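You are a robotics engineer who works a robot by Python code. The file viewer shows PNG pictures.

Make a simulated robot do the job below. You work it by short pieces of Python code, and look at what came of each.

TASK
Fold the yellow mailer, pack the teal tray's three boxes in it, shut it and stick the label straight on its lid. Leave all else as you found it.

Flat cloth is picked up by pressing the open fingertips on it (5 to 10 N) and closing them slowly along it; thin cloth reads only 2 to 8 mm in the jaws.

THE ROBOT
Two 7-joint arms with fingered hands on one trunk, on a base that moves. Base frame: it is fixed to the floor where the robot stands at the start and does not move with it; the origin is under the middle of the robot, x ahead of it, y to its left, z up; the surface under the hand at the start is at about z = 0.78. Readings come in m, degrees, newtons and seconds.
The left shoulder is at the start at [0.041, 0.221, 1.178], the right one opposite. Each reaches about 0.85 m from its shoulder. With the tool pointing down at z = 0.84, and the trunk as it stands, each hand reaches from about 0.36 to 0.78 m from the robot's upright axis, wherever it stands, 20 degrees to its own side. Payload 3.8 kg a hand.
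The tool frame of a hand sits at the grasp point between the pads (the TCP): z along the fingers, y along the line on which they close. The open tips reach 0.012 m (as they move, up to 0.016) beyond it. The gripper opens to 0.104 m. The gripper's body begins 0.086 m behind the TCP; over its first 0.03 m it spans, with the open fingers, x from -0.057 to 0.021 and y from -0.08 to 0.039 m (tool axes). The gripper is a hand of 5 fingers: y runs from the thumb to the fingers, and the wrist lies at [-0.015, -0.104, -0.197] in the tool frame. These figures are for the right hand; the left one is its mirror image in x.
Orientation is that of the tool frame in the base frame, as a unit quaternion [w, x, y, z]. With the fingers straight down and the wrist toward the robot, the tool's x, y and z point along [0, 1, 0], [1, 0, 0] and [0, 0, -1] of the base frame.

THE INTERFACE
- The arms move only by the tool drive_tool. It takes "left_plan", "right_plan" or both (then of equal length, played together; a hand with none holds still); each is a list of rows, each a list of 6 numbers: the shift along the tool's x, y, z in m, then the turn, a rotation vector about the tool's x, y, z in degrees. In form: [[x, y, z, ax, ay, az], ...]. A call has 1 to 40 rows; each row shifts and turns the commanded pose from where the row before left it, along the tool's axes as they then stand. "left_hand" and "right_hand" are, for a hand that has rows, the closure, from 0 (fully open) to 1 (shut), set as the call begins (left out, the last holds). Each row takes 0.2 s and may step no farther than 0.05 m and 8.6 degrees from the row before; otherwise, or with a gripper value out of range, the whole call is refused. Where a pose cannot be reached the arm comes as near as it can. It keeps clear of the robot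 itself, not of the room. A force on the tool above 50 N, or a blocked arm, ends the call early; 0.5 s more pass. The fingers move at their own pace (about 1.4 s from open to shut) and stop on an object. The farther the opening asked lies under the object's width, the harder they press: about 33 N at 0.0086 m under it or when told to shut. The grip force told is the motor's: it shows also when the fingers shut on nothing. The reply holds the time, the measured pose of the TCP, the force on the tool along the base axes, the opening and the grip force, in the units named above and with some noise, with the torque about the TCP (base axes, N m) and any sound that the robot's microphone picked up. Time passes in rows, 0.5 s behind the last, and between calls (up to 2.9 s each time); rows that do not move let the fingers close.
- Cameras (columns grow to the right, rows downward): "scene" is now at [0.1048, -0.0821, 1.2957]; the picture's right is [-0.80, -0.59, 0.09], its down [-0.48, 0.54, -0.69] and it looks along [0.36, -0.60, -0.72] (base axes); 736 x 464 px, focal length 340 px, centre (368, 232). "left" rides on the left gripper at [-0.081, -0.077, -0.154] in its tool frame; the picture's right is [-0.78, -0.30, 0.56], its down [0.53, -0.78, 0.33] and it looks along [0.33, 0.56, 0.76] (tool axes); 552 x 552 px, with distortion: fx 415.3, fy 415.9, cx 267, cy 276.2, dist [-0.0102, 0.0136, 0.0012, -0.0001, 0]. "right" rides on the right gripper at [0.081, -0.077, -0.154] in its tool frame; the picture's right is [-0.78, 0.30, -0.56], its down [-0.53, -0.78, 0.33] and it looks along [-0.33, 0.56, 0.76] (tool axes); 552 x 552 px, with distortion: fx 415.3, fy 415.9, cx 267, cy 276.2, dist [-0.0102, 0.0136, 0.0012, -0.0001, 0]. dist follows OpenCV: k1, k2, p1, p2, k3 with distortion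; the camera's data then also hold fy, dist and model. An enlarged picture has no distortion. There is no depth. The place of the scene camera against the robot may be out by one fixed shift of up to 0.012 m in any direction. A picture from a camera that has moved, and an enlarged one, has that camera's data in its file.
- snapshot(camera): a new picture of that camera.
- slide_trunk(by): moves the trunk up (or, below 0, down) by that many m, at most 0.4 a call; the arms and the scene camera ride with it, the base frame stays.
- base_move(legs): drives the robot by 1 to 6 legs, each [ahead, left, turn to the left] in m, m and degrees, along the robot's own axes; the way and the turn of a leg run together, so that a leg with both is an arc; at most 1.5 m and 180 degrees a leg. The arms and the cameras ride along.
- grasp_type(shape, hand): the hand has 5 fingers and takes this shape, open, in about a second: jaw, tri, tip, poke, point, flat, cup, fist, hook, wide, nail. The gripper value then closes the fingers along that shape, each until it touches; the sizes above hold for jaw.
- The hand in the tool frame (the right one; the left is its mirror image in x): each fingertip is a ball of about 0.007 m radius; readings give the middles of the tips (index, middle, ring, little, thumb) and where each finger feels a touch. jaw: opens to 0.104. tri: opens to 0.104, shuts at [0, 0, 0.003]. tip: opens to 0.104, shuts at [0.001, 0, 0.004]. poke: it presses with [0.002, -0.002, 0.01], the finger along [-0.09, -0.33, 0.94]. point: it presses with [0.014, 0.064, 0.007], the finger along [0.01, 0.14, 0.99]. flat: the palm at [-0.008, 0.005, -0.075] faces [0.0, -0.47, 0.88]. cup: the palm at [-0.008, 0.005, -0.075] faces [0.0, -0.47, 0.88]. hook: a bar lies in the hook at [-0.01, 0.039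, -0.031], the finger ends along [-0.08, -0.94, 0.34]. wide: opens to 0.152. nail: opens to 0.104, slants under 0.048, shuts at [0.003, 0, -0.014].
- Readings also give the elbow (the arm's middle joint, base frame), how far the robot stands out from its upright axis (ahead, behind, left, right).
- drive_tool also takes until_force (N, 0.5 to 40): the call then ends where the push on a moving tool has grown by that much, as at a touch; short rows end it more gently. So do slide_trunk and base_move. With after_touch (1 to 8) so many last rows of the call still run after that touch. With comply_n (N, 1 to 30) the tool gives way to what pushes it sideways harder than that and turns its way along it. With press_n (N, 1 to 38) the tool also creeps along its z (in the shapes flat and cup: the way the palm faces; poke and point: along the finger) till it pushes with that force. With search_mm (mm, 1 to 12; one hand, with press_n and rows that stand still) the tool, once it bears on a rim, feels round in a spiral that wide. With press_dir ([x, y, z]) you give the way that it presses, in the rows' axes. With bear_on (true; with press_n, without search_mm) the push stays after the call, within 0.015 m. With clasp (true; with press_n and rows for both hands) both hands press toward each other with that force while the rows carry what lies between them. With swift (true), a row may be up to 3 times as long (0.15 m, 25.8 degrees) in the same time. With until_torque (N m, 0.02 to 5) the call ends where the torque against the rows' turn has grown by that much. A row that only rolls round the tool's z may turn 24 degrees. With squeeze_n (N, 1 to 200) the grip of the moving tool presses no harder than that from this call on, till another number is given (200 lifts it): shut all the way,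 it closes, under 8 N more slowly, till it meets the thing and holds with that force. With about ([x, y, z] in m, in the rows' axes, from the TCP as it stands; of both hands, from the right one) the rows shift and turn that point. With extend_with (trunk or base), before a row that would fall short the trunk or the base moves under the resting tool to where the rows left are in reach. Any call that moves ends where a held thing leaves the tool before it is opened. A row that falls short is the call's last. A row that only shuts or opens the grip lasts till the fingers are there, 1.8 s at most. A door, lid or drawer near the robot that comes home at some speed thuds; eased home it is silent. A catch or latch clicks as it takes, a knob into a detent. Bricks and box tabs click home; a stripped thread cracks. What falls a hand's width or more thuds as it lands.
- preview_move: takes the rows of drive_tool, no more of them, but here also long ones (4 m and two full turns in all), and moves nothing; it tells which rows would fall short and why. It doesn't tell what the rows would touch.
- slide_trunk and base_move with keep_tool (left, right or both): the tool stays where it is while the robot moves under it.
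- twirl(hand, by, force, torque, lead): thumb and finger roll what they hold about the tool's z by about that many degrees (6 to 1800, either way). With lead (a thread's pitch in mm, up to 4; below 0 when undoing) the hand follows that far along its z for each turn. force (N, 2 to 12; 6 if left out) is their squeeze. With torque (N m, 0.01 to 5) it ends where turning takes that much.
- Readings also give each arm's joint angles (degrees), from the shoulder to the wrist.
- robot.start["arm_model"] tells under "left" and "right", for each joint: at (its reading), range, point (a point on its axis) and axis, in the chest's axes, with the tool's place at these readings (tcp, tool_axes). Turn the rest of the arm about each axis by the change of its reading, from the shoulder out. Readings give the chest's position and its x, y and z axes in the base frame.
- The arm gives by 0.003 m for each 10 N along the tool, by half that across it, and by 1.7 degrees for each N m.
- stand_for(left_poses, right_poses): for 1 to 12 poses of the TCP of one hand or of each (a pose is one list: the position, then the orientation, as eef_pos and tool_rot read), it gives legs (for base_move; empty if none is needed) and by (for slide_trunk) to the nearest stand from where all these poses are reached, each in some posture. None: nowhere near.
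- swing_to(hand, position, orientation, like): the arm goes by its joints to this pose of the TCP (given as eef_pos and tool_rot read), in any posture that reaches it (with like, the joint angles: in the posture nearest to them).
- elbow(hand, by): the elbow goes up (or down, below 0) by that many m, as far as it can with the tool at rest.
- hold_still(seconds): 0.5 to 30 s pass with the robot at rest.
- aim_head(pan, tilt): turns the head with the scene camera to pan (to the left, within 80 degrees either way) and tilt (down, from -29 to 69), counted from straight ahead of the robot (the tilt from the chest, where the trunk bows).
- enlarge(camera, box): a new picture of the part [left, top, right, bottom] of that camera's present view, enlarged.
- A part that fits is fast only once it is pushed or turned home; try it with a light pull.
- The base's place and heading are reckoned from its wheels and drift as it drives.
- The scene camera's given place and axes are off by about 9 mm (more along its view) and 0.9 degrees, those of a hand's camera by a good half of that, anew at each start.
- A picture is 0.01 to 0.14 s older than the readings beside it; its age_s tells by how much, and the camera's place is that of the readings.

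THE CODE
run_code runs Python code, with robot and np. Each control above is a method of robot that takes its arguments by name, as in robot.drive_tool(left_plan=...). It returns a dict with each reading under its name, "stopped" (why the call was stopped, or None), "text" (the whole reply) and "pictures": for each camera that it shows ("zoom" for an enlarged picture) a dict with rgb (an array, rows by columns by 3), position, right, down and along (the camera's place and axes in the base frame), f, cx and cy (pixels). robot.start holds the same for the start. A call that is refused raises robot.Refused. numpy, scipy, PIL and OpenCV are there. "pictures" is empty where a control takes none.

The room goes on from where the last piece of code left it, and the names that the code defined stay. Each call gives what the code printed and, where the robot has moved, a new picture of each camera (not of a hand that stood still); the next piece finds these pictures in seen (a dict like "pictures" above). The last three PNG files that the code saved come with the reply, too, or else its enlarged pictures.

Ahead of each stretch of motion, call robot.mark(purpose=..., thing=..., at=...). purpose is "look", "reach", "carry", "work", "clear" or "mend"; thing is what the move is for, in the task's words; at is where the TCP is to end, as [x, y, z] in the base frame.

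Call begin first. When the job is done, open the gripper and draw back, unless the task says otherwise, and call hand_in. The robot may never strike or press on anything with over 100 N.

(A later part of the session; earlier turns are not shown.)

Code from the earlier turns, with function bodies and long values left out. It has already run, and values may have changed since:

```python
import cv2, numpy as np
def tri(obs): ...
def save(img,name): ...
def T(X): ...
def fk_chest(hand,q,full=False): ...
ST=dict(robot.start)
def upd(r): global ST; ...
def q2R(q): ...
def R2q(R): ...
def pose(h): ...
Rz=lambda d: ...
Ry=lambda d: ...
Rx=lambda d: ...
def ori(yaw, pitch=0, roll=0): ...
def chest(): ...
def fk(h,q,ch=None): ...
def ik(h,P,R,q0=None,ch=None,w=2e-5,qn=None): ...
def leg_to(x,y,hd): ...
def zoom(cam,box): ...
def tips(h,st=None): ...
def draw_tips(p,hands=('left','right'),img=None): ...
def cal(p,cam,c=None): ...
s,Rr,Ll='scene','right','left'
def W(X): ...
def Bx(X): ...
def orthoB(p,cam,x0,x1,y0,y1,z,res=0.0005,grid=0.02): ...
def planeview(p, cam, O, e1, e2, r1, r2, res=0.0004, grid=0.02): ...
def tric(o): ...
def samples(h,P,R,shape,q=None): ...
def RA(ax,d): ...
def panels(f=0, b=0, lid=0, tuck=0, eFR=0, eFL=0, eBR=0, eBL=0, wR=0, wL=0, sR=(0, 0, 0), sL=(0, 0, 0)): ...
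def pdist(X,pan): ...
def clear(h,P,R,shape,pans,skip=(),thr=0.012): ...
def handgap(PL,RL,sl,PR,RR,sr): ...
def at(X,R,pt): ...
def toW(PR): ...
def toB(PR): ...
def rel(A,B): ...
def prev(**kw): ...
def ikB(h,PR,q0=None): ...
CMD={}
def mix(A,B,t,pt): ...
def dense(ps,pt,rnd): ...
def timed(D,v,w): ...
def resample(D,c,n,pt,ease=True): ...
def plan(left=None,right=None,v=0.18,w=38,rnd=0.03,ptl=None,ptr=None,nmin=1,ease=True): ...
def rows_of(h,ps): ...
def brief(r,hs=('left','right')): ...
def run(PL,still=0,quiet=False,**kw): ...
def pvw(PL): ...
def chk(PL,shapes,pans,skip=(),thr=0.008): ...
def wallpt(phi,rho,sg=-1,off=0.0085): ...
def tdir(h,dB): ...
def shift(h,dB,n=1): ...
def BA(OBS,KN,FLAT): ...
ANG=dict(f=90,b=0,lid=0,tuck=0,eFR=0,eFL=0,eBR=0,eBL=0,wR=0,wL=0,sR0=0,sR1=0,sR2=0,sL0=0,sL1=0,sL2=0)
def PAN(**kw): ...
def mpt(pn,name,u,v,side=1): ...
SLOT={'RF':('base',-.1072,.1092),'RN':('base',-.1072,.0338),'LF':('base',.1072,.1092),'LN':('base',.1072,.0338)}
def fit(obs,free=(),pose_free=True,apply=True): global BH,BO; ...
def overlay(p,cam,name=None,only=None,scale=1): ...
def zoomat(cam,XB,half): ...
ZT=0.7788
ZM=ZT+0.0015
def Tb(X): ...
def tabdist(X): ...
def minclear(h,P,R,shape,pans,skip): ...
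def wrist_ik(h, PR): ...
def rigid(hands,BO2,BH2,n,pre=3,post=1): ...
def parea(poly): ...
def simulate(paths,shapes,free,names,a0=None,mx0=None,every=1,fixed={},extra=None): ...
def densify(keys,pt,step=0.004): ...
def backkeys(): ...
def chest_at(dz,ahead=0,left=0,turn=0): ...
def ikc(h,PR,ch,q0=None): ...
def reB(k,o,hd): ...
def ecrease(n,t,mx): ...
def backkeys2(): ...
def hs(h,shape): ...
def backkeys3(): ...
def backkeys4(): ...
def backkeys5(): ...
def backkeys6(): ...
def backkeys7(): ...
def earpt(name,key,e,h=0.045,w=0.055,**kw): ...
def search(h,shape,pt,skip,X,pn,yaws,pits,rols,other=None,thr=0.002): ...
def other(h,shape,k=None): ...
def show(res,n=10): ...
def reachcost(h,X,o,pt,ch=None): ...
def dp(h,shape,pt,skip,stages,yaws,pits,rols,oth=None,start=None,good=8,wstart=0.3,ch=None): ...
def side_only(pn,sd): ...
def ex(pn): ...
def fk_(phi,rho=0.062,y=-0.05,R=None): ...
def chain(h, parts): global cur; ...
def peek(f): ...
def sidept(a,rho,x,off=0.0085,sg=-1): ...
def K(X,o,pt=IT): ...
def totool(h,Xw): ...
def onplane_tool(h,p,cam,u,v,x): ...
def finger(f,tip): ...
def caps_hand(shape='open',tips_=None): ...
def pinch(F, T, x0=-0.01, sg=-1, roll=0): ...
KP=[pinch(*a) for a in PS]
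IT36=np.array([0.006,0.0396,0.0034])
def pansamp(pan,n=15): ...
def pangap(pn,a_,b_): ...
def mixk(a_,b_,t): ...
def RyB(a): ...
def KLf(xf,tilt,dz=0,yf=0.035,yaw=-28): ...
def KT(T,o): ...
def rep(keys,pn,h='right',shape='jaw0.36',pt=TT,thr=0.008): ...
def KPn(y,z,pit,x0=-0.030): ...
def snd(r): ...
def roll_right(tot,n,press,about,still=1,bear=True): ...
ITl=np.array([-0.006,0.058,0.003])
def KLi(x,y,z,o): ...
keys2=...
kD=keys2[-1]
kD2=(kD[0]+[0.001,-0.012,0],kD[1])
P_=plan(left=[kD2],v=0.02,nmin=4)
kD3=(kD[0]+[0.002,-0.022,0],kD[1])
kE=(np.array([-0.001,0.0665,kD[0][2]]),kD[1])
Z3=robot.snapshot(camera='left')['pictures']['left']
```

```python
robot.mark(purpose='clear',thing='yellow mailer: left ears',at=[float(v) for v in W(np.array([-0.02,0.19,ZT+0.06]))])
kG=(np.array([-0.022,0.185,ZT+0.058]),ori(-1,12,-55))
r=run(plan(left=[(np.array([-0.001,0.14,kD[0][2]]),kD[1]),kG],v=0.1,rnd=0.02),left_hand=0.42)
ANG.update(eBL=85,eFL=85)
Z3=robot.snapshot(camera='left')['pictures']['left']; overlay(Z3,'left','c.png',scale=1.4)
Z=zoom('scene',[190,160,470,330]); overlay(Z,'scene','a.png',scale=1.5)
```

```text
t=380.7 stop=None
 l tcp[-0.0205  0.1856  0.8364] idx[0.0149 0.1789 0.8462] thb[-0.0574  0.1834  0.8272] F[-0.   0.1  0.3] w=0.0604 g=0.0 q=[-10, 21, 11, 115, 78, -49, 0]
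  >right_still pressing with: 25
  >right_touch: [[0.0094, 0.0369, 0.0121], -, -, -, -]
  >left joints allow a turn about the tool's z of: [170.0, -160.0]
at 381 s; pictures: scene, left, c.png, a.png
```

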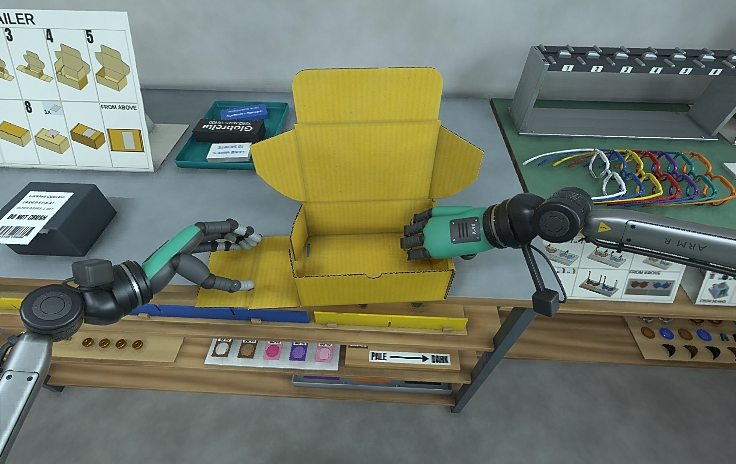

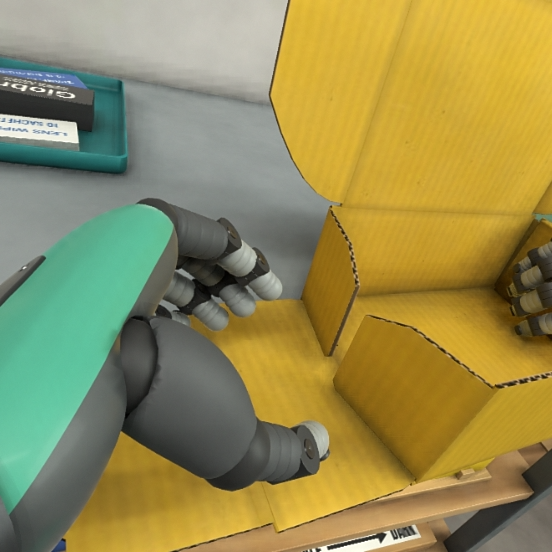

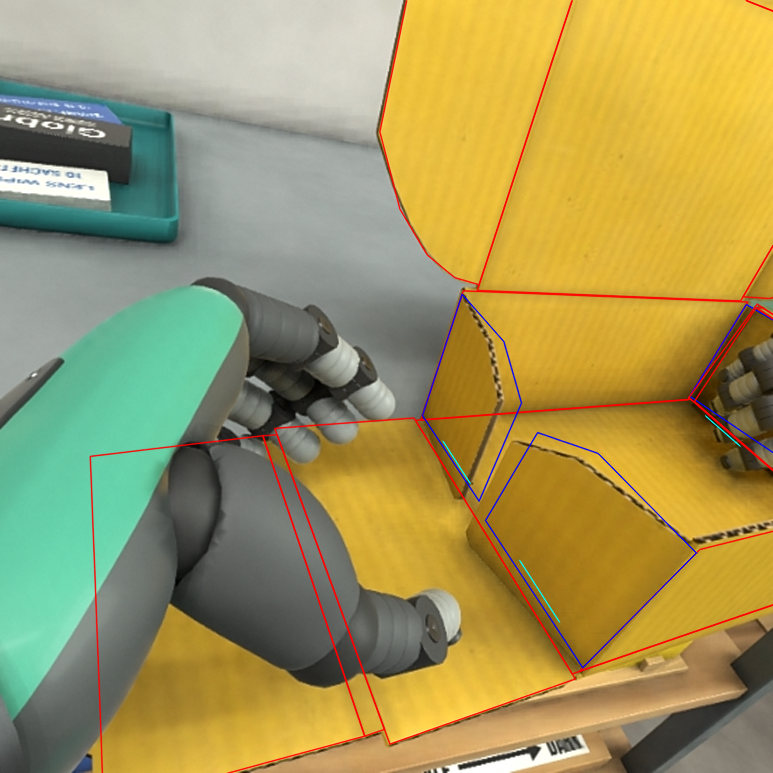

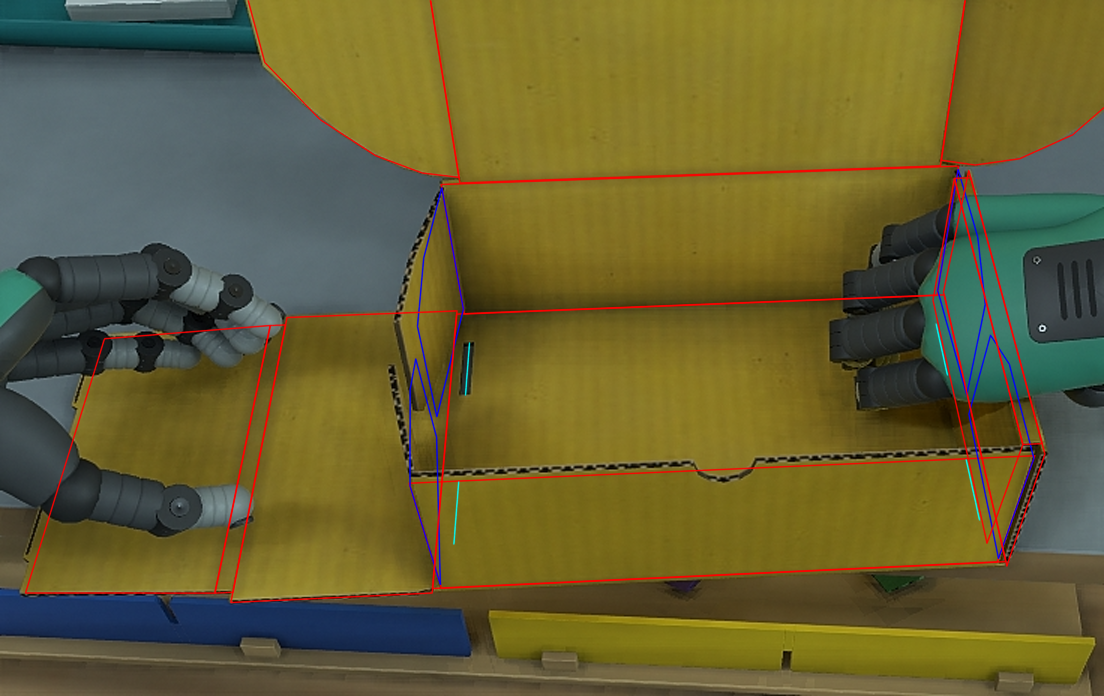

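```python
k1_,k2_=1.4,1.5
obs=[(Z3,Ll,515/k1_,441/k1_,('earFL',0.061,0.068,0)),(Z3,Ll,468/k1_,537/k1_,('earFL',0.006,0.068,-1)),(Z3,Ll,500/k1_,403/k1_,('earBL',0.061,0.068,0)),(Z3,Ll,460/k1_,496/k1_,('earBL',0.006,0.068,0)),
(Z,s,391/k2_,367/k2_,('earFL',0.061,0.068,0)),(Z,s,397/k2_,320/k2_,('earBL',0.061,0.068,0)),(Z,s,418/k2_,408/k2_,('earBL',0.006,0.068,0)),(Z,s,413/k2_,474/k2_,('front',0.111,0.0778,0)),(Z,s,1034/k2_,447/k2_,('front',-0.111,0.0778,0)),
(Z,s,467/k2_,368/k2_,SLOT['LF']+(1,)),(Z,s,232/k2_,602/k2_,('outL',-0.0735,0.0785,1)),(Z3,Ll,386/k1_,744/k1_,('outL',-0.0735,0.0785,1)),(Z,s,1005/k2_,562/k2_,('outR',-0.0735,0,0)),(Z,s,442/k2_,184/k2_,('back',0.111,0.0778,1)),(Z3,Ll,462/k1_,290/k1_,('back',0.111,0.0778,0)),(Z,s,23/k2_,593/k2_,('inL',-0.065,0.0745,1))]
fit(obs,free=('f','b','eFL','eBL'))
for k,n in (('eFL','earFL'),('eBL','earBL')):
    X=mpt(PAN(),n,0.006,0.068,-1); print(n,np.round(X-[0,0.1145,ZM],4))
    for a_ in range(5,60):
        if pdist(X[None],PAN(sL0=a_)['outL'])[0]<0: print('touch at',a_); break
```

```text
moved [ 0.  -0.5] turn 0.24 {'f': 91.0, 'b': 84.4, 'eFL': 76.2, 'eBL': 77.2} res mm [1.1 2.7 2.3 1.8 1.5 0.8 2.4 0.7 0.4 0.3 0.5 2.4 1.4 0.5 0.4 0.6]
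earFL [-0.0057  0.0142  0.0048]
touch at 14
earBL [0.0064 0.013  0.0124]
touch at 39
at 381 s; pictures: none, as the robot has not moved
```

```python
def mir(k):
    M=np.diag([1,-1,1.]); Mx=np.diag([-1,1,1.]); return (M@k[0], M@k[1]@Mx)
def KLp(X,o,pt=ITl): return at(X,ori(*o),pt)
IT36l=IT36*[-1,1,1]
o0=(-2,50,-12)
kIn=[KLp([-0.055,0.186,ZT+0.068],(-2,30,-35)),KLp([-0.102,0.185,ZT+0.030],(-2,46,-16)),KLp([-0.100,0.183,ZT-0.022],o0),KLp([-0.056,0.182,ZT-0.020],o0)]
kA=[KLp([-0.054,0.181,ZT+0.012],(-4,50,-13)),KLp([-0.046,0.177,ZT+0.030],(-12,50,-18)),KLp(sidept(55,0.068,-0.042,0.012,sg=1),(-28,48,-22))]
kB=[KLp(sidept(72,0.072,-0.036,0.011,sg=1),(-42,47,-18),IT36l),KLp([-0.026,0.127,ZM+0.100],(-62,53,-12),IT36l),KLp([-0.016,0.110,ZM+0.130],(-80,58,-5),IT36l)]+[mir(k[0]) for k in KP[:3]]
FL=('sL0','sL1','sL2'); NL=('outL','stripL','inL')
pnx={k:v for k,v in PAN(eFL=89,eBL=89).items() if k not in NL}
SH=lambda a:{'left':a,'right':'jaw0.52'}
print(chk({'left':[toW(k) for k in densify([toB(pose('left'))]+kIn[:3],ITl)]},SH('jaw'),PAN(),thr=0.012))
pa=densify(kIn[2:]+kA,ITl); print(chk({'left':[toW(k) for k in pa]},SH('jaw'),pnx,thr=0.012))
a,mx_=simulate({'left':pa},{'left':'jaw'},FL,NL,every=6)
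pb=densify([kA[-1]]+kB,IT36l); print(chk({'left':[toW(k) for k in pb]},SH('jaw0.36'),pnx,thr=0.012))
a,mx_=simulate({'left':pb},{'left':'jaw0.36'},FL,NL,a0=dict(zip(FL,a)),mx0=mx_,every=6)
for an in [(63,2,0),(72,0,0),(80,3,0),(85,15,8),(88,36,31),(87,49,44)]:
    pn=PAN(**dict(zip(FL,an))); print(an,{k:float(pangap(pn,'inL',k)) for k in('wingL','lid','back','front')})
Pall=chain('left',[(kIn,dict(ptl=ITl,v=0.16,w=40,rnd=0.015)),(kA,dict(ptl=ITl,v=0.12,w=40)),(kB,dict(ptl=IT36l,v=0.12,w=40))])
print(len(Pall),pvw({'left':Pall[:40]}))
```

```text
near: {} gap: (221, 'i3', 'm1', 0)
near: {'l:m3-bench': (11, 16), 'l:r3-bench': (11, 17)} gap: (206, 'i3', 'm1', 35)
0 {'sL0': 0, 'sL1': 0, 'sL2': 0} []
6 {'sL0': 0, 'sL1': 0, 'sL2': 0} []
12 {'sL0': 4, 'sL1': 0, 'sL2': 0} ['l:m2-inL 0.4N']
18 {'sL0': 18, 'sL1': 2, 'sL2': 1} ['l:m2-inL 0.7N']
24 {'sL0': 29, 'sL1': 4, 'sL2': 3} ['l:m1-inL 0.8N']
30 {'sL0': 41, 'sL1': 0, 'sL2': 0} ['l:i2-outL 0.5N', 'l:i2-stripL 0.6N']
35 {'sL0': 51, 'sL1': 0, 'sL2': 0} ['l:i3-outL 1.5N']
near: {'l:t3-earFL': (3, 46)} gap: (99, 'm3', 'm1', 51)
0 {'sL0': 46, 'sL1': 2, 'sL2': 1} ['l:i2-outL 0.3N', 'l:i2-stripL 0.3N', 'l:i1-inL 0.4N']
6 {'sL0': 59, 'sL1': 1, 'sL2': 0} ['l:i2-stripL 1.3N']
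12 {'sL0': 72, 'sL1': 0, 'sL2': 0} ['l:i3-outL 1.6N', 'l:i3-stripL 0.2N']
18 {'sL0': 82, 'sL1': 4, 'sL2': 1} ['l:i3-stripL 0.4N', 'l:i3-inL 1.3N']
24 {'sL0': 84, 'sL1': 14, 'sL2': 8} ['l:i3-inL 1.5N']
30 {'sL0': 76, 'sL1': 27, 'sL2': 22} ['l:i3-inL 1.1N']
36 {'sL0': 79, 'sL1': 31, 'sL2': 27} ['l:t3-outL 0.4N', 'l:m3-inL 0.9N']
42 {'sL0': 88, 'sL1': 32, 'sL2': 28} ['l:t3-outL 0.8N', 'l:m3-inL 1.0N']
48 {'sL0': 88, 'sL1': 43, 'sL2': 38} ['l:t3-outL 1.0N', 'l:m3-inL 1.3N']
51 {'sL0': 87, 'sL1': 49, 'sL2': 44} ['l:t3-outL 1.2N', 'l:m3-inL 1.3N']
(63, 2, 0) {'wingL': 18.0, 'lid': 48.1, 'back': 40.2, 'front': 39.1}
(72, 0, 0) {'wingL': 11.4, 'lid': 36.3, 'back': 28.8, 'front': 27.1}
(80, 3, 0) {'wingL': 8.8, 'lid': 25.1, 'back': 18.7, 'front': 16.1}
(85, 15, 8) {'wingL': 7.9, 'lid': 14.7, 'back': 12.6, 'front': 8.7}
(88, 36, 31) {'wingL': 7.8, 'lid': 8.9, 'back': 9.4, 'front': 4.0}
(87, 49, 44) {'wingL': 7.7, 'lid': 8.2, 'back': 8.7, 'front': 2.6}
32 32 rows: every row is in reach
at 381 s; pictures: scene
```

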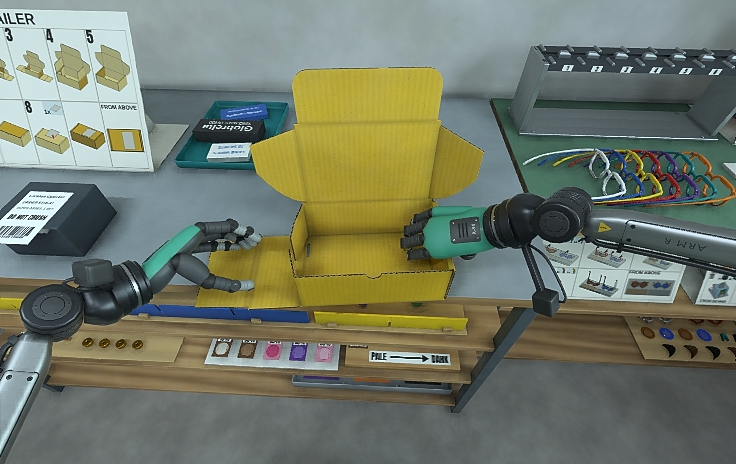

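```python
robot.mark(purpose='reach',thing='yellow mailer: left side wall',at=[float(v) for v in toW(kIn[-1])[0]])
r=run(plan(left=kIn,ptl=ITl,v=0.14,w=40,rnd=0.015),left_hand=0.0)
robot.mark(purpose='work',thing='yellow mailer: fold up the left side wall',at=[float(v) for v in toW(kB[-1])[0]])
r=run(plan(left=kA,ptl=ITl,v=0.055,w=25,rnd=0.012))
```

```text
t=384.7 stop=None
 l tcp[-0.0926  0.1901  0.7129] idx[-0.055   0.1831  0.7554] thb[-0.1302  0.191   0.6662] F[ 0.   0.  -0.5] w=0.0979 g=0.1 q=[-28, 30, -20, 108, 57, 32, -32]
  >left_touch: [-, [0.0097, 0.0716, -0.0299], -, -, -]
  >right_still pressing with: 25
  >right_touch: [[0.0096, 0.0372, 0.0116], -, -, -, -]
  >left joints allow a turn about the tool's z of: [100.0, -20.0]
t=387.4 stop=None
 l tcp[-0.072   0.1881  0.7838] idx[-0.0397  0.1639  0.827 ] thb[-0.1069  0.2061  0.7386] F[-1.3  0.5 -1.7] w=0.0980 g=0.1 q=[-8, 69, -35, 111, 42, 32, 17]
  >left_touch: [[-0.0095, 0.066, 0.0071], -, -, -, -]
  >right_still pressing with: 25
  >right_touch: [[0.0084, 0.0364, 0.0122], -, -, -, -]
  >left joints allow a turn about the tool's z of: [240.0, -30.0]
at 387 s; pictures: scene, left
```

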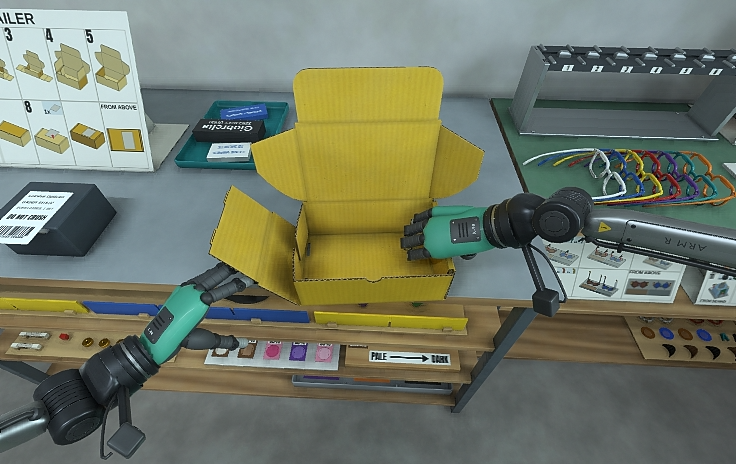

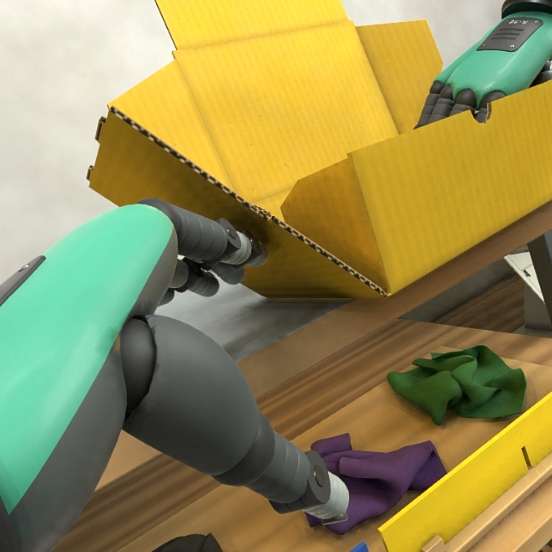

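```python
CMD.pop('left',None)
r=run(plan(left=kB,ptl=IT36l,v=0.06,w=28,rnd=0.015),left_hand=0.36)
print(ST['left_fingertips'])
ANG.update(sL0=88,sL1=45,sL2=45,eFL=90,eBL=90,f=86)
Z=zoom('scene',[230,170,400,320]); overlay(Z,'scene','a.png',scale=1.2)
```

```text
t=391.9 stop=None
 l tcp[-0.0095  0.09    0.8585] idx[-0.0158  0.0537  0.8747] thb[-0.0093  0.125   0.8355] F[-1.6  1.   1.1] w=0.0679 g=0.1 q=[64, 57, -75, 95, -41, 47, 96]
  >left_touch: [-, [0.0092, 0.0406, 0.0122], -, -, -]
  >right_still pressing with: 25
  >right_touch: [[0.0093, 0.0371, 0.0118], -, -, -, -]
  >left joints allow a turn about the tool's z of: [360.0, -40.0]
[[-0.006, 0.0396, 0.0037], [0.0115, 0.0408, 0.0042], [0.0267, 0.0413, 0.0002], [0.0419, 0.0428, -0.0112], [-0.0001, -0.0418, 0.0029]]
at 392 s; pictures: scene, left, a.png
```

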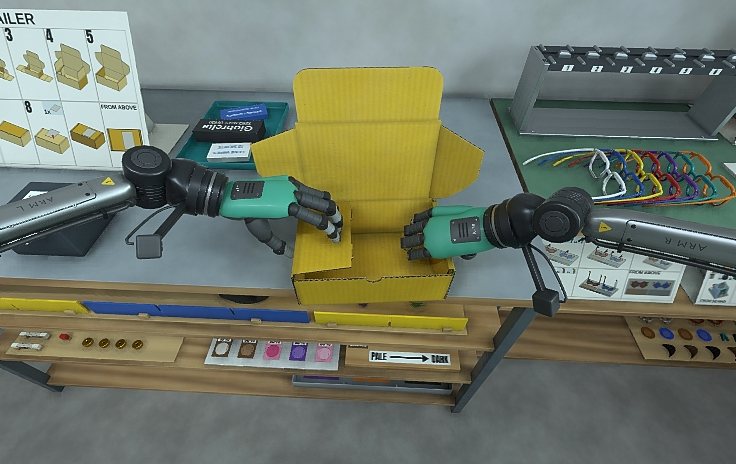

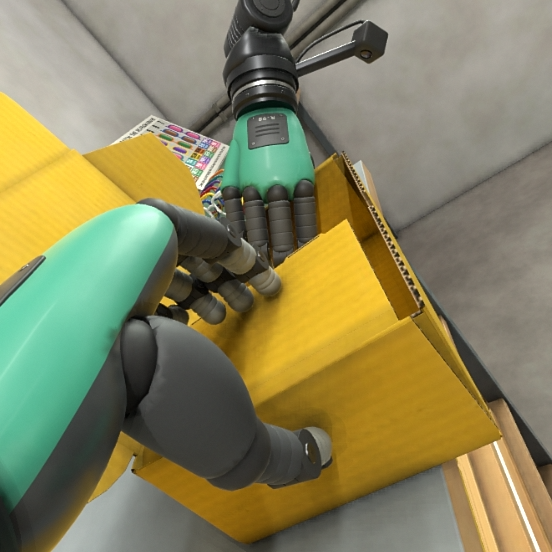

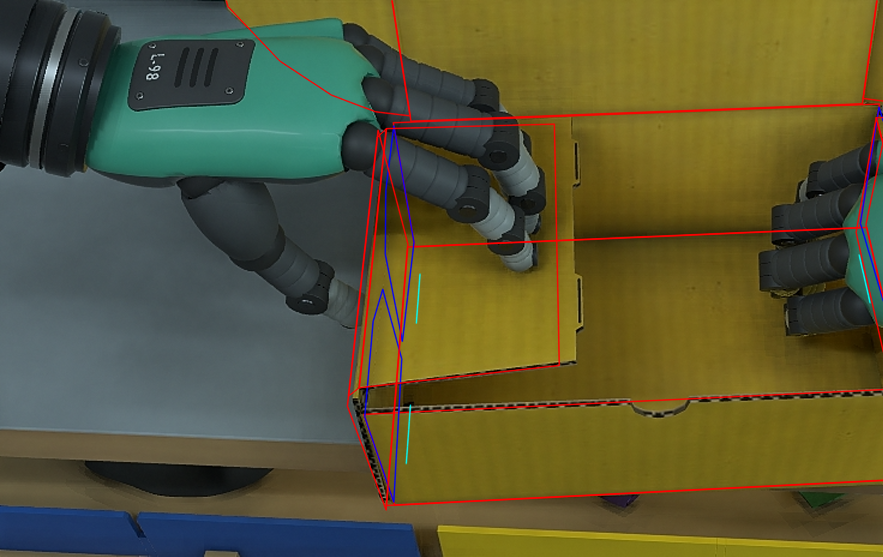

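```python
TTl=np.array([0,-0.035,0.0027])
def KTl(T,o): return at([T[0],T[1],ZM+T[2]],ori(*o),TTl)
robot.mark(purpose='work',thing='yellow mailer: roll the left inner wall down over the ears',at=[float(v) for v in W(np.array([0.018,0.111,ZM+0.02]))])
CMD.pop('left',None)
r=run(plan(left=[KTl((-0.009,0.130,0.058),(-90,26,0)),KTl((-0.008,0.128,0.053),(-90,14,0))],ptl=TTl,v=0.03,w=18,rnd=0.003),left_hand=0.48,squeeze_n=14)
print(ST['left_fingertips'])
Z=zoom('scene',[275,255,335,315]); save(Z['rgb'],'a.png')
```

```text
t=393.8 stop=None
 l tcp[-0.0088  0.0954  0.8453] idx[-0.0142  0.0665  0.849 ] thb[-0.0086  0.1241  0.8357] F[-0.   0.2  2.5] w=0.0455 g=0.6 q=[76, 55, -85, 98, -59, 47, 116]
  >left_touch: [[-0.0055, 0.0251, 0.0089], -, [0.0311, 0.0248, 0.0078], -, [0.0001, -0.0218, 0.0045]]
  >right_still pressing with: 25
  >right_touch: [[0.0103, 0.0379, 0.0108], -, -, -, -]
  >left joints allow a turn about the tool's z of: [320.0, -30.0]
[[-0.0056, 0.0289, 0.0036], [0.011, 0.031, 0.003], [0.0275, 0.0256, 0.0], [0.0429, 0.0276, -0.0119], [0.0005, -0.0301, 0.0022]]
at 394 s; pictures: scene, left, a.png
```

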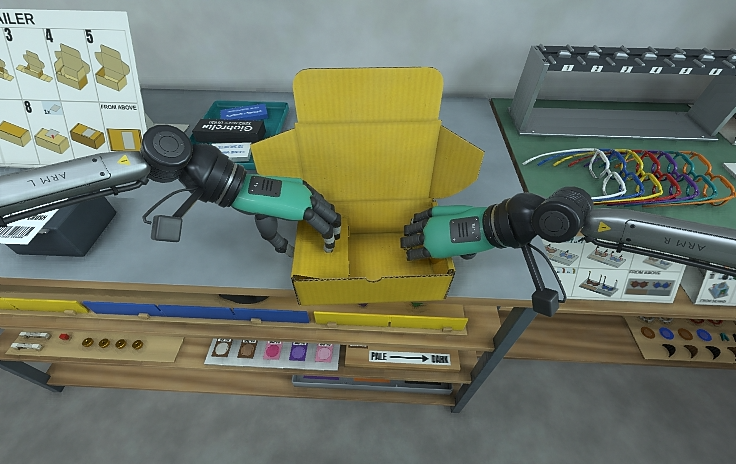

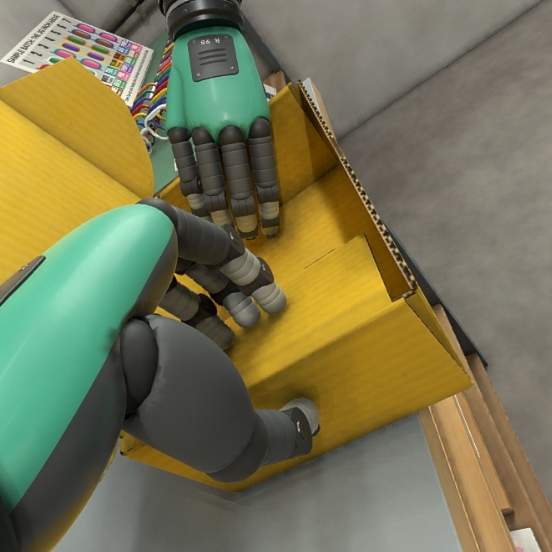

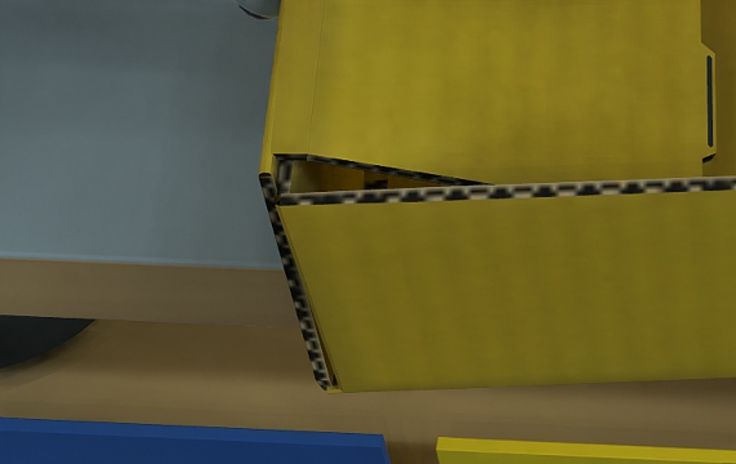

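```python
kS=[(np.array([-0.006,0.102,ZM+0.053]),ori(-90,4,0)),(np.array([0.003,0.109,ZM+0.043]),ori(-90,0,10)),(np.array([0.021,0.1105,ZM+0.030]),ori(-90,0,33))]
print(clear('left',*kS[-1],'jaw0.72',PAN(sL0=90,sL1=70,sL2=100,f=86)))
PP=plan(left=kS,v=0.03,w=18,rnd=0.004); txt=pvw(PP); print(txt)
if 'every row is in reach' in txt:
    r=run(PP,left_hand=0.72,squeeze_n=8); snd(r)
    print(ST['left_fingertips'])
```

```text
{'i3-inL': 0, 'm3-inL': 2, 'palm-stripL': 4, 'palm-inL': 4, 'r3-inL': 5, 'palm-earFL': 8, 't1-outL': 9, 'palm-outL': 9, 't3-outL': 9, 't1-stripL': 9, 'l3-inL': 9, 'i2-inL': 9}
14 rows: every row is in reach
t=395.5 stop=stopped in row 7 (left hand): the held thing left the tool; the commanded pose is now the measured one
 l tcp[-0.0027  0.1063  0.8292] idx[-0.0089  0.0827  0.8259] thb[-0.0019  0.1242  0.8274] F[ 0.8 -1.5  1.4] w=0.0324 g=5.0 q=[82, 53, -91, 100, -74, 47, 128]
  >left_touch: [[-0.0064, 0.0176, 0.0058], [0.011, 0.0178, 0.0059], -, -, -]
  >right_still pressing with: 25
  >right_touch: [[0.0099, 0.0366, 0.0122], -, -, -, -]
  >left joints allow a turn about the tool's z of: [320.0, -20.0]
  >stopped in row 7 (left hand): the held thing left the tool; the commanded pose is now the measured one
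[[-0.0065, 0.0234, 0.0039], [0.011, 0.0237, 0.0033], [0.0274, 0.0253, 0.0], [0.0429, 0.0202, -0.0127], [0.0008, -0.018, 0.0011]]
at 395 s; pictures: scene, left
```

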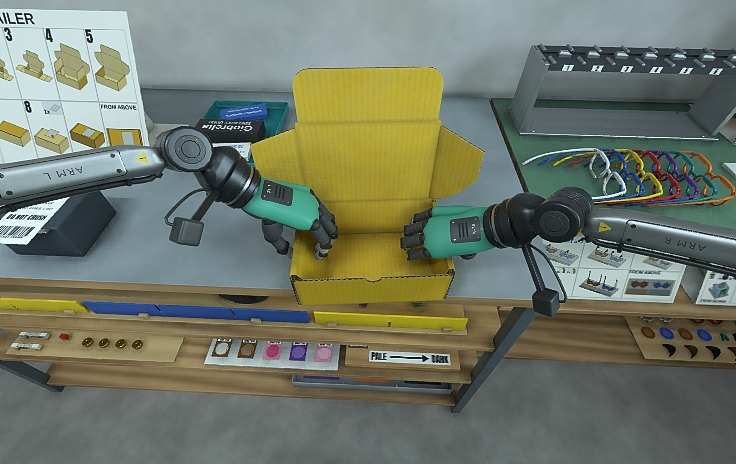

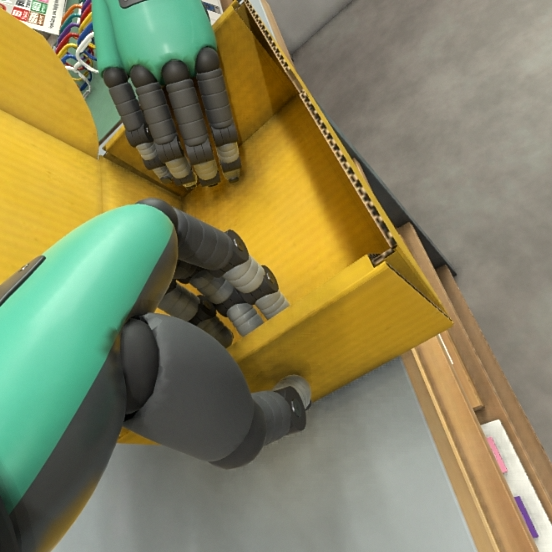

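```python
kS=[(np.array([0.005,0.109,ZM+0.042]),ori(-90,0,14)),(np.array([0.022,0.1115,ZM+0.027]),ori(-90,0,38))]
robot.mark(purpose='work',thing='yellow mailer: press the left inner wall out and its top down till the tabs click',at=[float(v) for v in toW(kS[-1])[0]])
r=run(plan(left=kS,v=0.04,w=25,rnd=0.004)); snd(r)
r=robot.drive_tool(left_plan=[[0]*6]*7,press_n=33,press_dir=tdir('left',[0,0,-1])); upd(r); CMD.pop('left',None); brief(r); snd(r)
print(ST['left_wrist_torque'],ST['left_fingertips'])
Z2=zoom('left',[110,150,330,370]); save(Z2['rgb'],'b.png')
Z=zoom('scene',[275,255,335,315]); save(Z['rgb'],'a.png')
```

```text
t=396.9 stop=stopped in row 5 (left hand): the held thing left the tool; the commanded pose is now the measured one
 l tcp[0.0039 0.1074 0.8206] idx[-0.001   0.0848  0.8143] thb[0.0056 0.1293 0.8169] F[-0.2 -1.6  0.8] w=0.0271 g=0.0 q=[82, 56, -94, 107, -90, 39, 135]
  >left_touch: [[-0.0065, 0.0184, 0.0063], [0.011, 0.015, 0.0052], -, -, -]
  >right_still pressing with: 25
  >right_touch: [[0.0098, 0.0367, 0.0121], -, -, -, -]
  >left joints allow a turn about the tool's z of: [280.0, -20.0]
  >stopped in row 5 (left hand): the held thing left the tool; the commanded pose is now the measured one
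t=398.8 stop=None
 l tcp[0.0051 0.1011 0.795 ] idx[0.0008 0.081  0.7911] thb[0.0068 0.1228 0.7905] F[-1.5 -5.1 27.4] w=0.0277 g=0.0 q=[79, 54, -94, 104, -89, 35, 131]
 r tcp[ 0.0105 -0.1087  0.7968] idx[ 0.0072 -0.0738  0.7914] thb[ 0.0121 -0.1418  0.7934] F[ 2.4  3.1 24. ] w=0.0519 g=0.0 q=[75, 57, -93, 106, -93, 26, 117]
  >left_mean force: [-1.39, -4.04, 10.9]
  >left_touch: [[-0.0088, 0.0205, 0.0105], -, -, -, -]
  >right_mean force: [0.93, 2.46, 24.65]
  >right_still pressing with: 25
  >right_touch: [[0.0097, 0.0371, 0.0119], -, -, -, -]
  >left joints allow a turn about the tool's z of: [270.0, -20.0]
[-0.56, 0.35, -0.02] [[-0.0053, 0.0199, 0.0033], [0.011, 0.0211, 0.004], [0.0284, 0.022, 0.0003], [0.0418, 0.024, -0.0115], [0.0006, -0.0219, 0.004]]
at 399 s; pictures: scene, left, b.png, a.png
```

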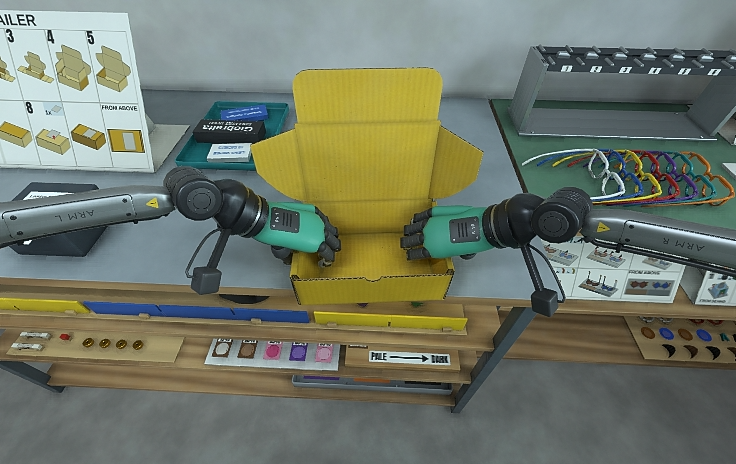

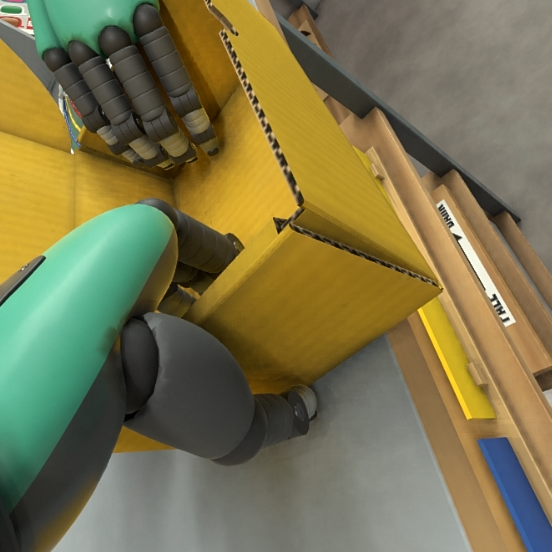

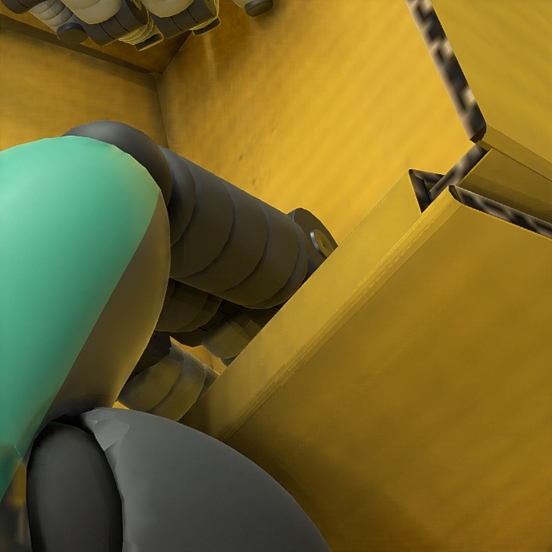

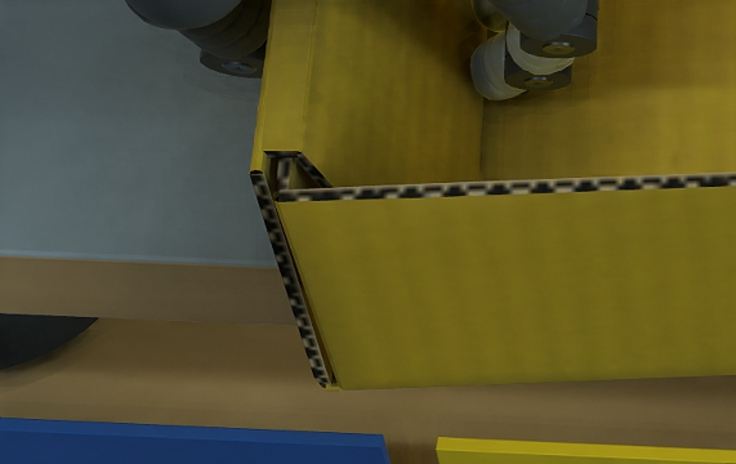

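```python
kF=(np.array([0.021,0.1115,ZM+0.026+0.007]),ori(-90,0,39))
r=run(plan(left=[kF],v=0.04,w=25)); snd(r); CMD.pop('left',None)
Pm,Rm=toB(pose('left')); print(Pm, np.degrees(np.arccos(-Rm[2,2])))
if r['stopped'] is None:
    dy=float(np.clip(0.1115-Pm[1],-0.004,0.004)); d=np.array(tdir('left',[0,1,0]))*dy
    r=robot.drive_tool(left_plan=[[*map(float,d),0,0,0]]+[[0]*6]*5,press_n=33,press_dir=tdir('left',[0,0,-1])); upd(r); CMD.pop('left',None); brief(r); snd(r)
    print(ST['left_wrist_torque'],ST['left_fingertips'])
Z2=zoom('left',[110,150,330,370]); save(Z2['rgb'],'b.png')
Z=zoom('scene',[275,255,335,315]); save(Z['rgb'],'a.png')
```

```text
t=400.7 stop=None
 l tcp[0.0159 0.1107 0.8015] idx[0.0126 0.0829 0.7927] thb[0.0192 0.1326 0.7992] F[ -4.1 -11.6   3.5] w=0.0268 g=0.0 q=[70, 60, -91, 116, -137, 26, 155]
  >left_touch: [[-0.0067, 0.0213, 0.0058], [0.0094, 0.0193, 0.0058], -, -, -]
  >right_still pressing with: 25
  >right_touch: [[0.0093, 0.0386, 0.0124], -, -, -, -]
  >left joints allow a turn about the tool's z of: [250.0, -10.0]
[0.0159 0.1107 0.8015] 38.004850250423395
t=402.5 stop=None
 l tcp[0.0159 0.1058 0.7984] idx[0.0138 0.0857 0.7919] thb[0.0191 0.1276 0.7957] F[ -2.3 -13.8  32.8] w=0.0263 g=0.0 q=[70, 59, -91, 114, -136, 25, 155]
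 r tcp[ 0.0105 -0.1085  0.7966] idx[ 0.0074 -0.0736  0.7911] thb[ 0.0121 -0.1415  0.7933] F[ 3.9  6.4 24. ] w=0.0521 g=0.0 q=[75, 57, -93, 106, -93, 26, 117]
  >left_mean force: [-5.6, -13.29, 27.71]
  >left_touch: [[-0.0067, 0.018, 0.008], [0.0102, 0.0138, 0.0048], -, -, -]
  >right_mean force: [4.39, 4.73, 24.28]
  >right_still pressing with: 25
  >right_touch: [[0.009, 0.0376, 0.0124], -, -, -, -]
  >left joints allow a turn about the tool's z of: [240.0, -10.0]
[0.06, 0.99, 0.11] [[-0.0053, 0.0201, 0.004], [0.009, 0.0205, 0.0024], [0.0284, 0.022, 0.0003], [0.0418, 0.024, -0.0115], [0.0006, -0.0219, 0.004]]
at 402 s; pictures: scene, left, b.png, a.png
```

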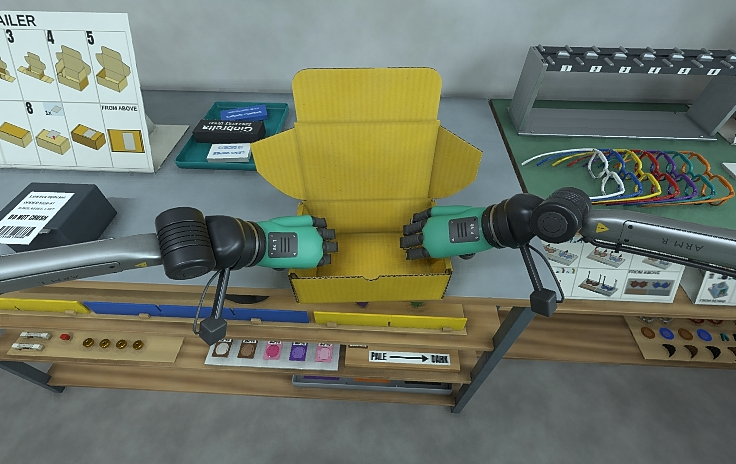

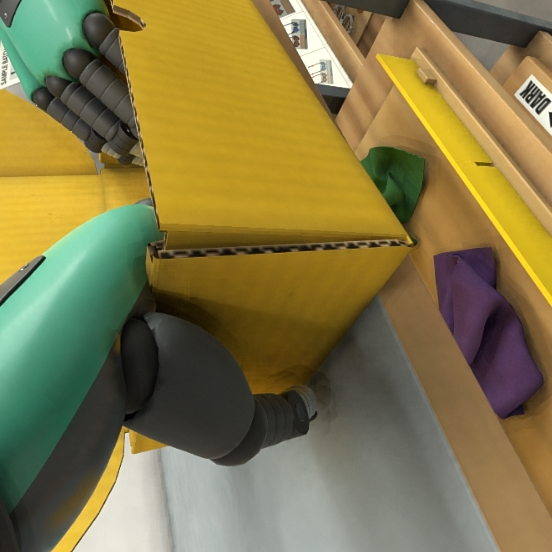

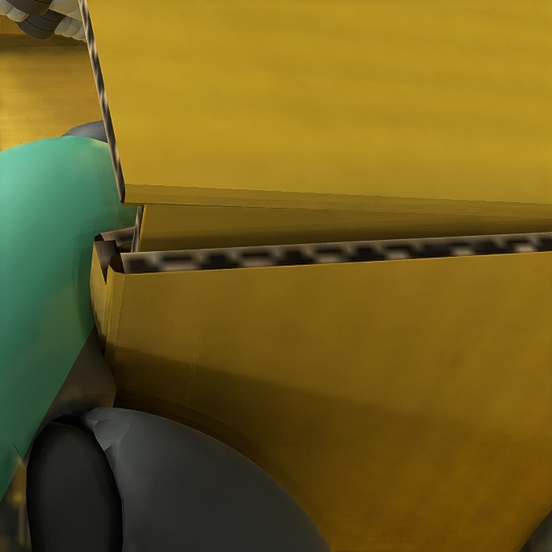

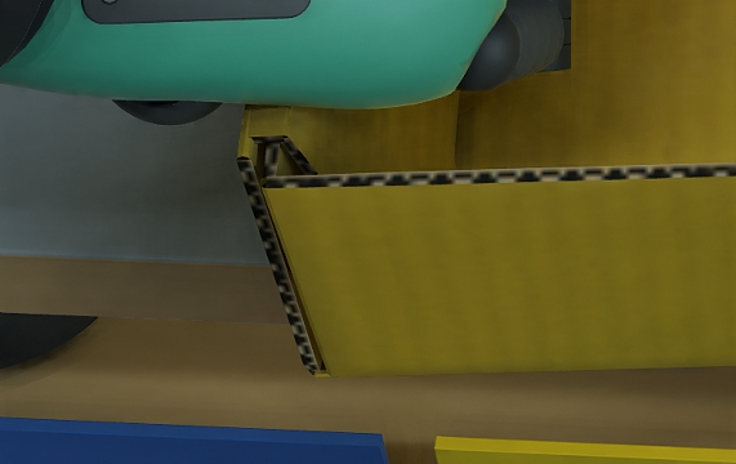

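```python
def roll_h(h,tot,n,press,about,still=1,bear=False,sh=(0,0,0),**kw):
    Pr,R_=toB(pose(h)); ax=R_.T@np.array([0,1,0.]); d=R_.T@np.array(sh,float)/n
    rows=[[*map(float,d),*map(float,ax*tot/n)]]*n+[[0]*6]*still
    dn=(RyB(tot/2)@R_).T@np.array([0,0,-1.])
    r=robot.drive_tool(**{h+'_plan':rows},about=about,press_n=press,press_dir=[float(v) for v in dn],bear_on=bear,**kw); upd(r); CMD.pop(h,None); brief(r)
    print(ST[h+'_wrist_torque'],ST[h+'_fingertips']); return r
r=roll_h('left',-3,3,34,[-0.006,0.010,0.003],still=6,sh=(0,0.002,0),left_hand=1.0,squeeze_n=22)
Z2=zoom('left',[110,150,330,370]); save(Z2['rgb'],'b.png')
Z=zoom('scene',[275,255,335,315]); save(Z['rgb'],'a.png')
```

```text
t=404.4 stop=None
 l tcp[0.0154 0.109  0.7994] idx[0.0128 0.0865 0.7924] thb[0.0165 0.1215 0.7966] F[  2.  -16.5  33.7] w=0.0207 g=21.8 q=[67, 59, -89, 116, -141, 28, 158]
 r tcp[ 0.0118 -0.1079  0.7969] idx[ 0.0086 -0.0729  0.7916] thb[ 0.0134 -0.1409  0.7934] F[ 3.1  7.4 24.1] w=0.0520 g=0.1 q=[75, 57, -93, 106, -93, 26, 117]
  >left_mean force: [-1.26, -16.55, 34.38]
  >left_touch: [[-0.0066, 0.0209, 0.0084], [0.0102, 0.017, 0.0053], [0.0264, 0.0124, 0.0006], -, [-0.0003, -0.0066, 0.002]]
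  >right_mean force: [4.23, 6.31, 24.39]
  >right_still pressing with: 25
  >right_touch: [[0.01, 0.0371, 0.0121], -, -, -, -]
  >left joints allow a turn about the tool's z of: [240.0, -10.0]
[1.01, 1.94, 0.6] [[-0.0061, 0.0227, 0.0033], [0.0107, 0.0207, 0.0041], [0.0263, 0.0178, 0.0001], [0.0418, 0.0172, -0.0122], [-0.0011, -0.0124, 0.0032]]
at 404 s; pictures: scene, left, b.png, a.png
```

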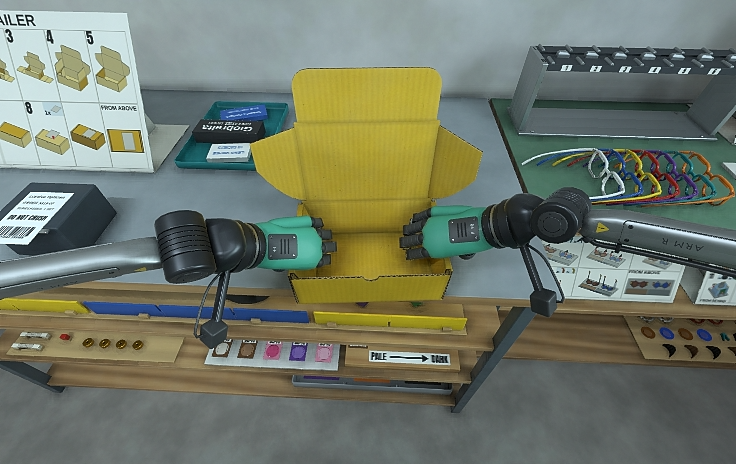

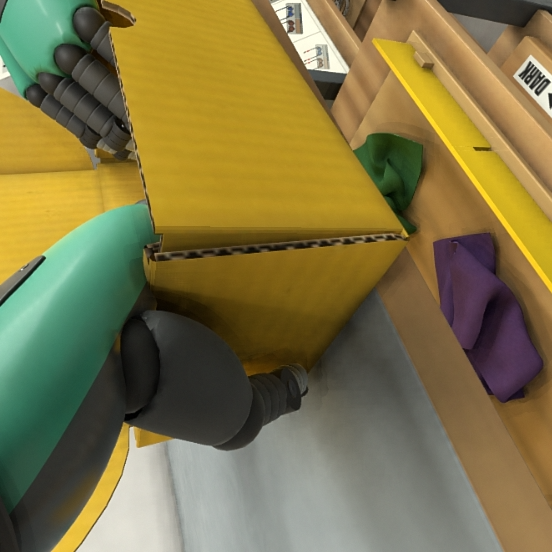

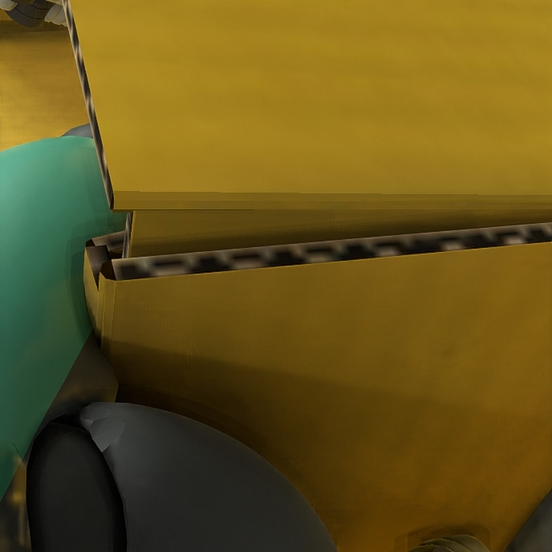

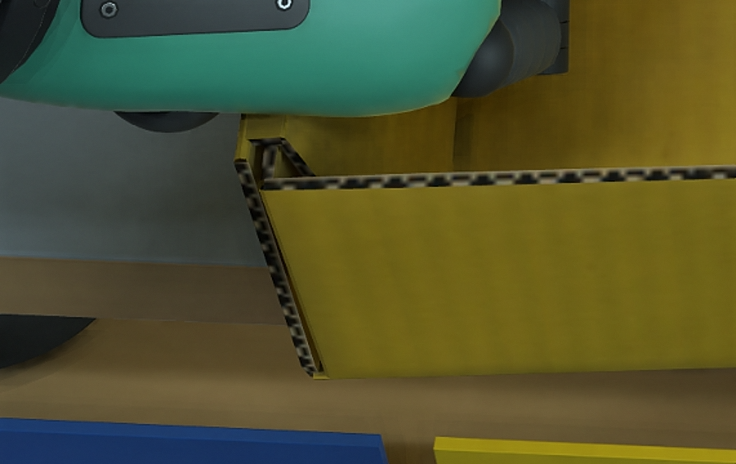

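```python
ANG.update(f=85,sL0=89,sL1=70,sL2=95)
Z=zoom('scene',[230,60,500,330]); save(cv2.resize(Z['rgb'],None,fx=1.6,fy=1.6,interpolation=cv2.INTER_CUBIC),'b.png')
IT52=np.array([0.006,0.0325,0.004])
OT=other('left','jaw0.8')
res=dp('right','jaw0.52',IT52,('i3','m3','r3'),[(np.array([-0.088,0.0,ZM+0.052]),PAN()),(np.array([-0.082,0.0,ZM+0.052]),PAN(f=90))],range(0,91,10),range(0,61,10),range(-40,41,10),oth=OT,start=toB(pose('right'))[1])
print(res)
for o in [(50,40,-20),(40,40,-20),(40,30,-20),(30,40,-10),(50,50,-30),(60,50,-40)]:
    k=at([-0.09,0.0,ZM+0.052],ori(*o),IT52); print(o,clear('right',*k,'jaw0.52',PAN(),thr=0.02),ikB('right',k))
```

```text
([((20, 60, -40), 8.4), ((20, 60, -40), 8.7)], 31.2)
(50, 40, -20) {'r2-front': -8, 'r3-front': -6, 'm2-front': -6, 'm3-front': -5, 'l3-front': -4, 'l2-front': 6, 'i3-front': 6, 'i2-front': 8, 'm1-front': 15, 'r1-front': 17} (array([  52.,   61., -100.,  130.,  -57.,  -42.,   91.]), np.float64(0.0), np.float64(0.0))
(40, 40, -20) {'r3-front': -8, 'r2-front': -7, 'l3-front': -5, 'm2-front': -5, 'm3-front': -2, 'i3-front': 6, 'l2-front': 8, 'i2-front': 8, 'm1-front': 16, 'r1-front': 20} (array([ 46.,  55., -97., 131., -52., -56.,  84.]), np.float64(0.0), np.float64(0.0))
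(40, 30, -20) {'r3-front': -8, 'r2-front': -7, 'm2-front': -7, 'm3-front': -5, 'l3-front': -4, 'i3-front': 6, 'i2-front': 6, 'l2-front': 10, 'm1-front': 13, 'i1-front': 18, 'r1-front': 19} (array([  59.,   54., -104.,  136.,  -32.,  -61.,   74.]), np.float64(0.0), np.float64(0.0))
(30, 40, -10) {'r2-front': -8, 'r3-front': -7, 'm2-front': -5, 'l3-front': -4, 'm3-front': -3, 'l2-front': 4, 'i3-front': 6, 'i2-front': 7, 'm1-front': 14, 'r1-front': 16, 'i1-front': 20} (array([ 45.,  54., -96., 132., -49., -58.,  89.]), np.float64(0.0), np.float64(0.0))
(50, 50, -30) {'r3-front': -7, 'r2-front': -3, 'm3-front': -2, 'l3-front': -2, 'm2-front': -1, 'i3-front': 6, 'l2-front': 11, 'i2-front': 11} (array([ 35.,  54., -91., 123., -78., -53.,  96.]), np.float64(0.0), np.float64(0.0))
(60, 50, -40) {'r3-front': -7, 'm3-front': -2, 'r2-front': 0, 'l3-front': 0, 'm2-front': 0, 'i3-front': 6, 'i2-front': 13, 'l2-front': 14} (array([ 35.,  55., -91., 121., -85., -51.,  96.]), np.float64(0.0), np.float64(0.0))
at 404 s; pictures: b.png
```

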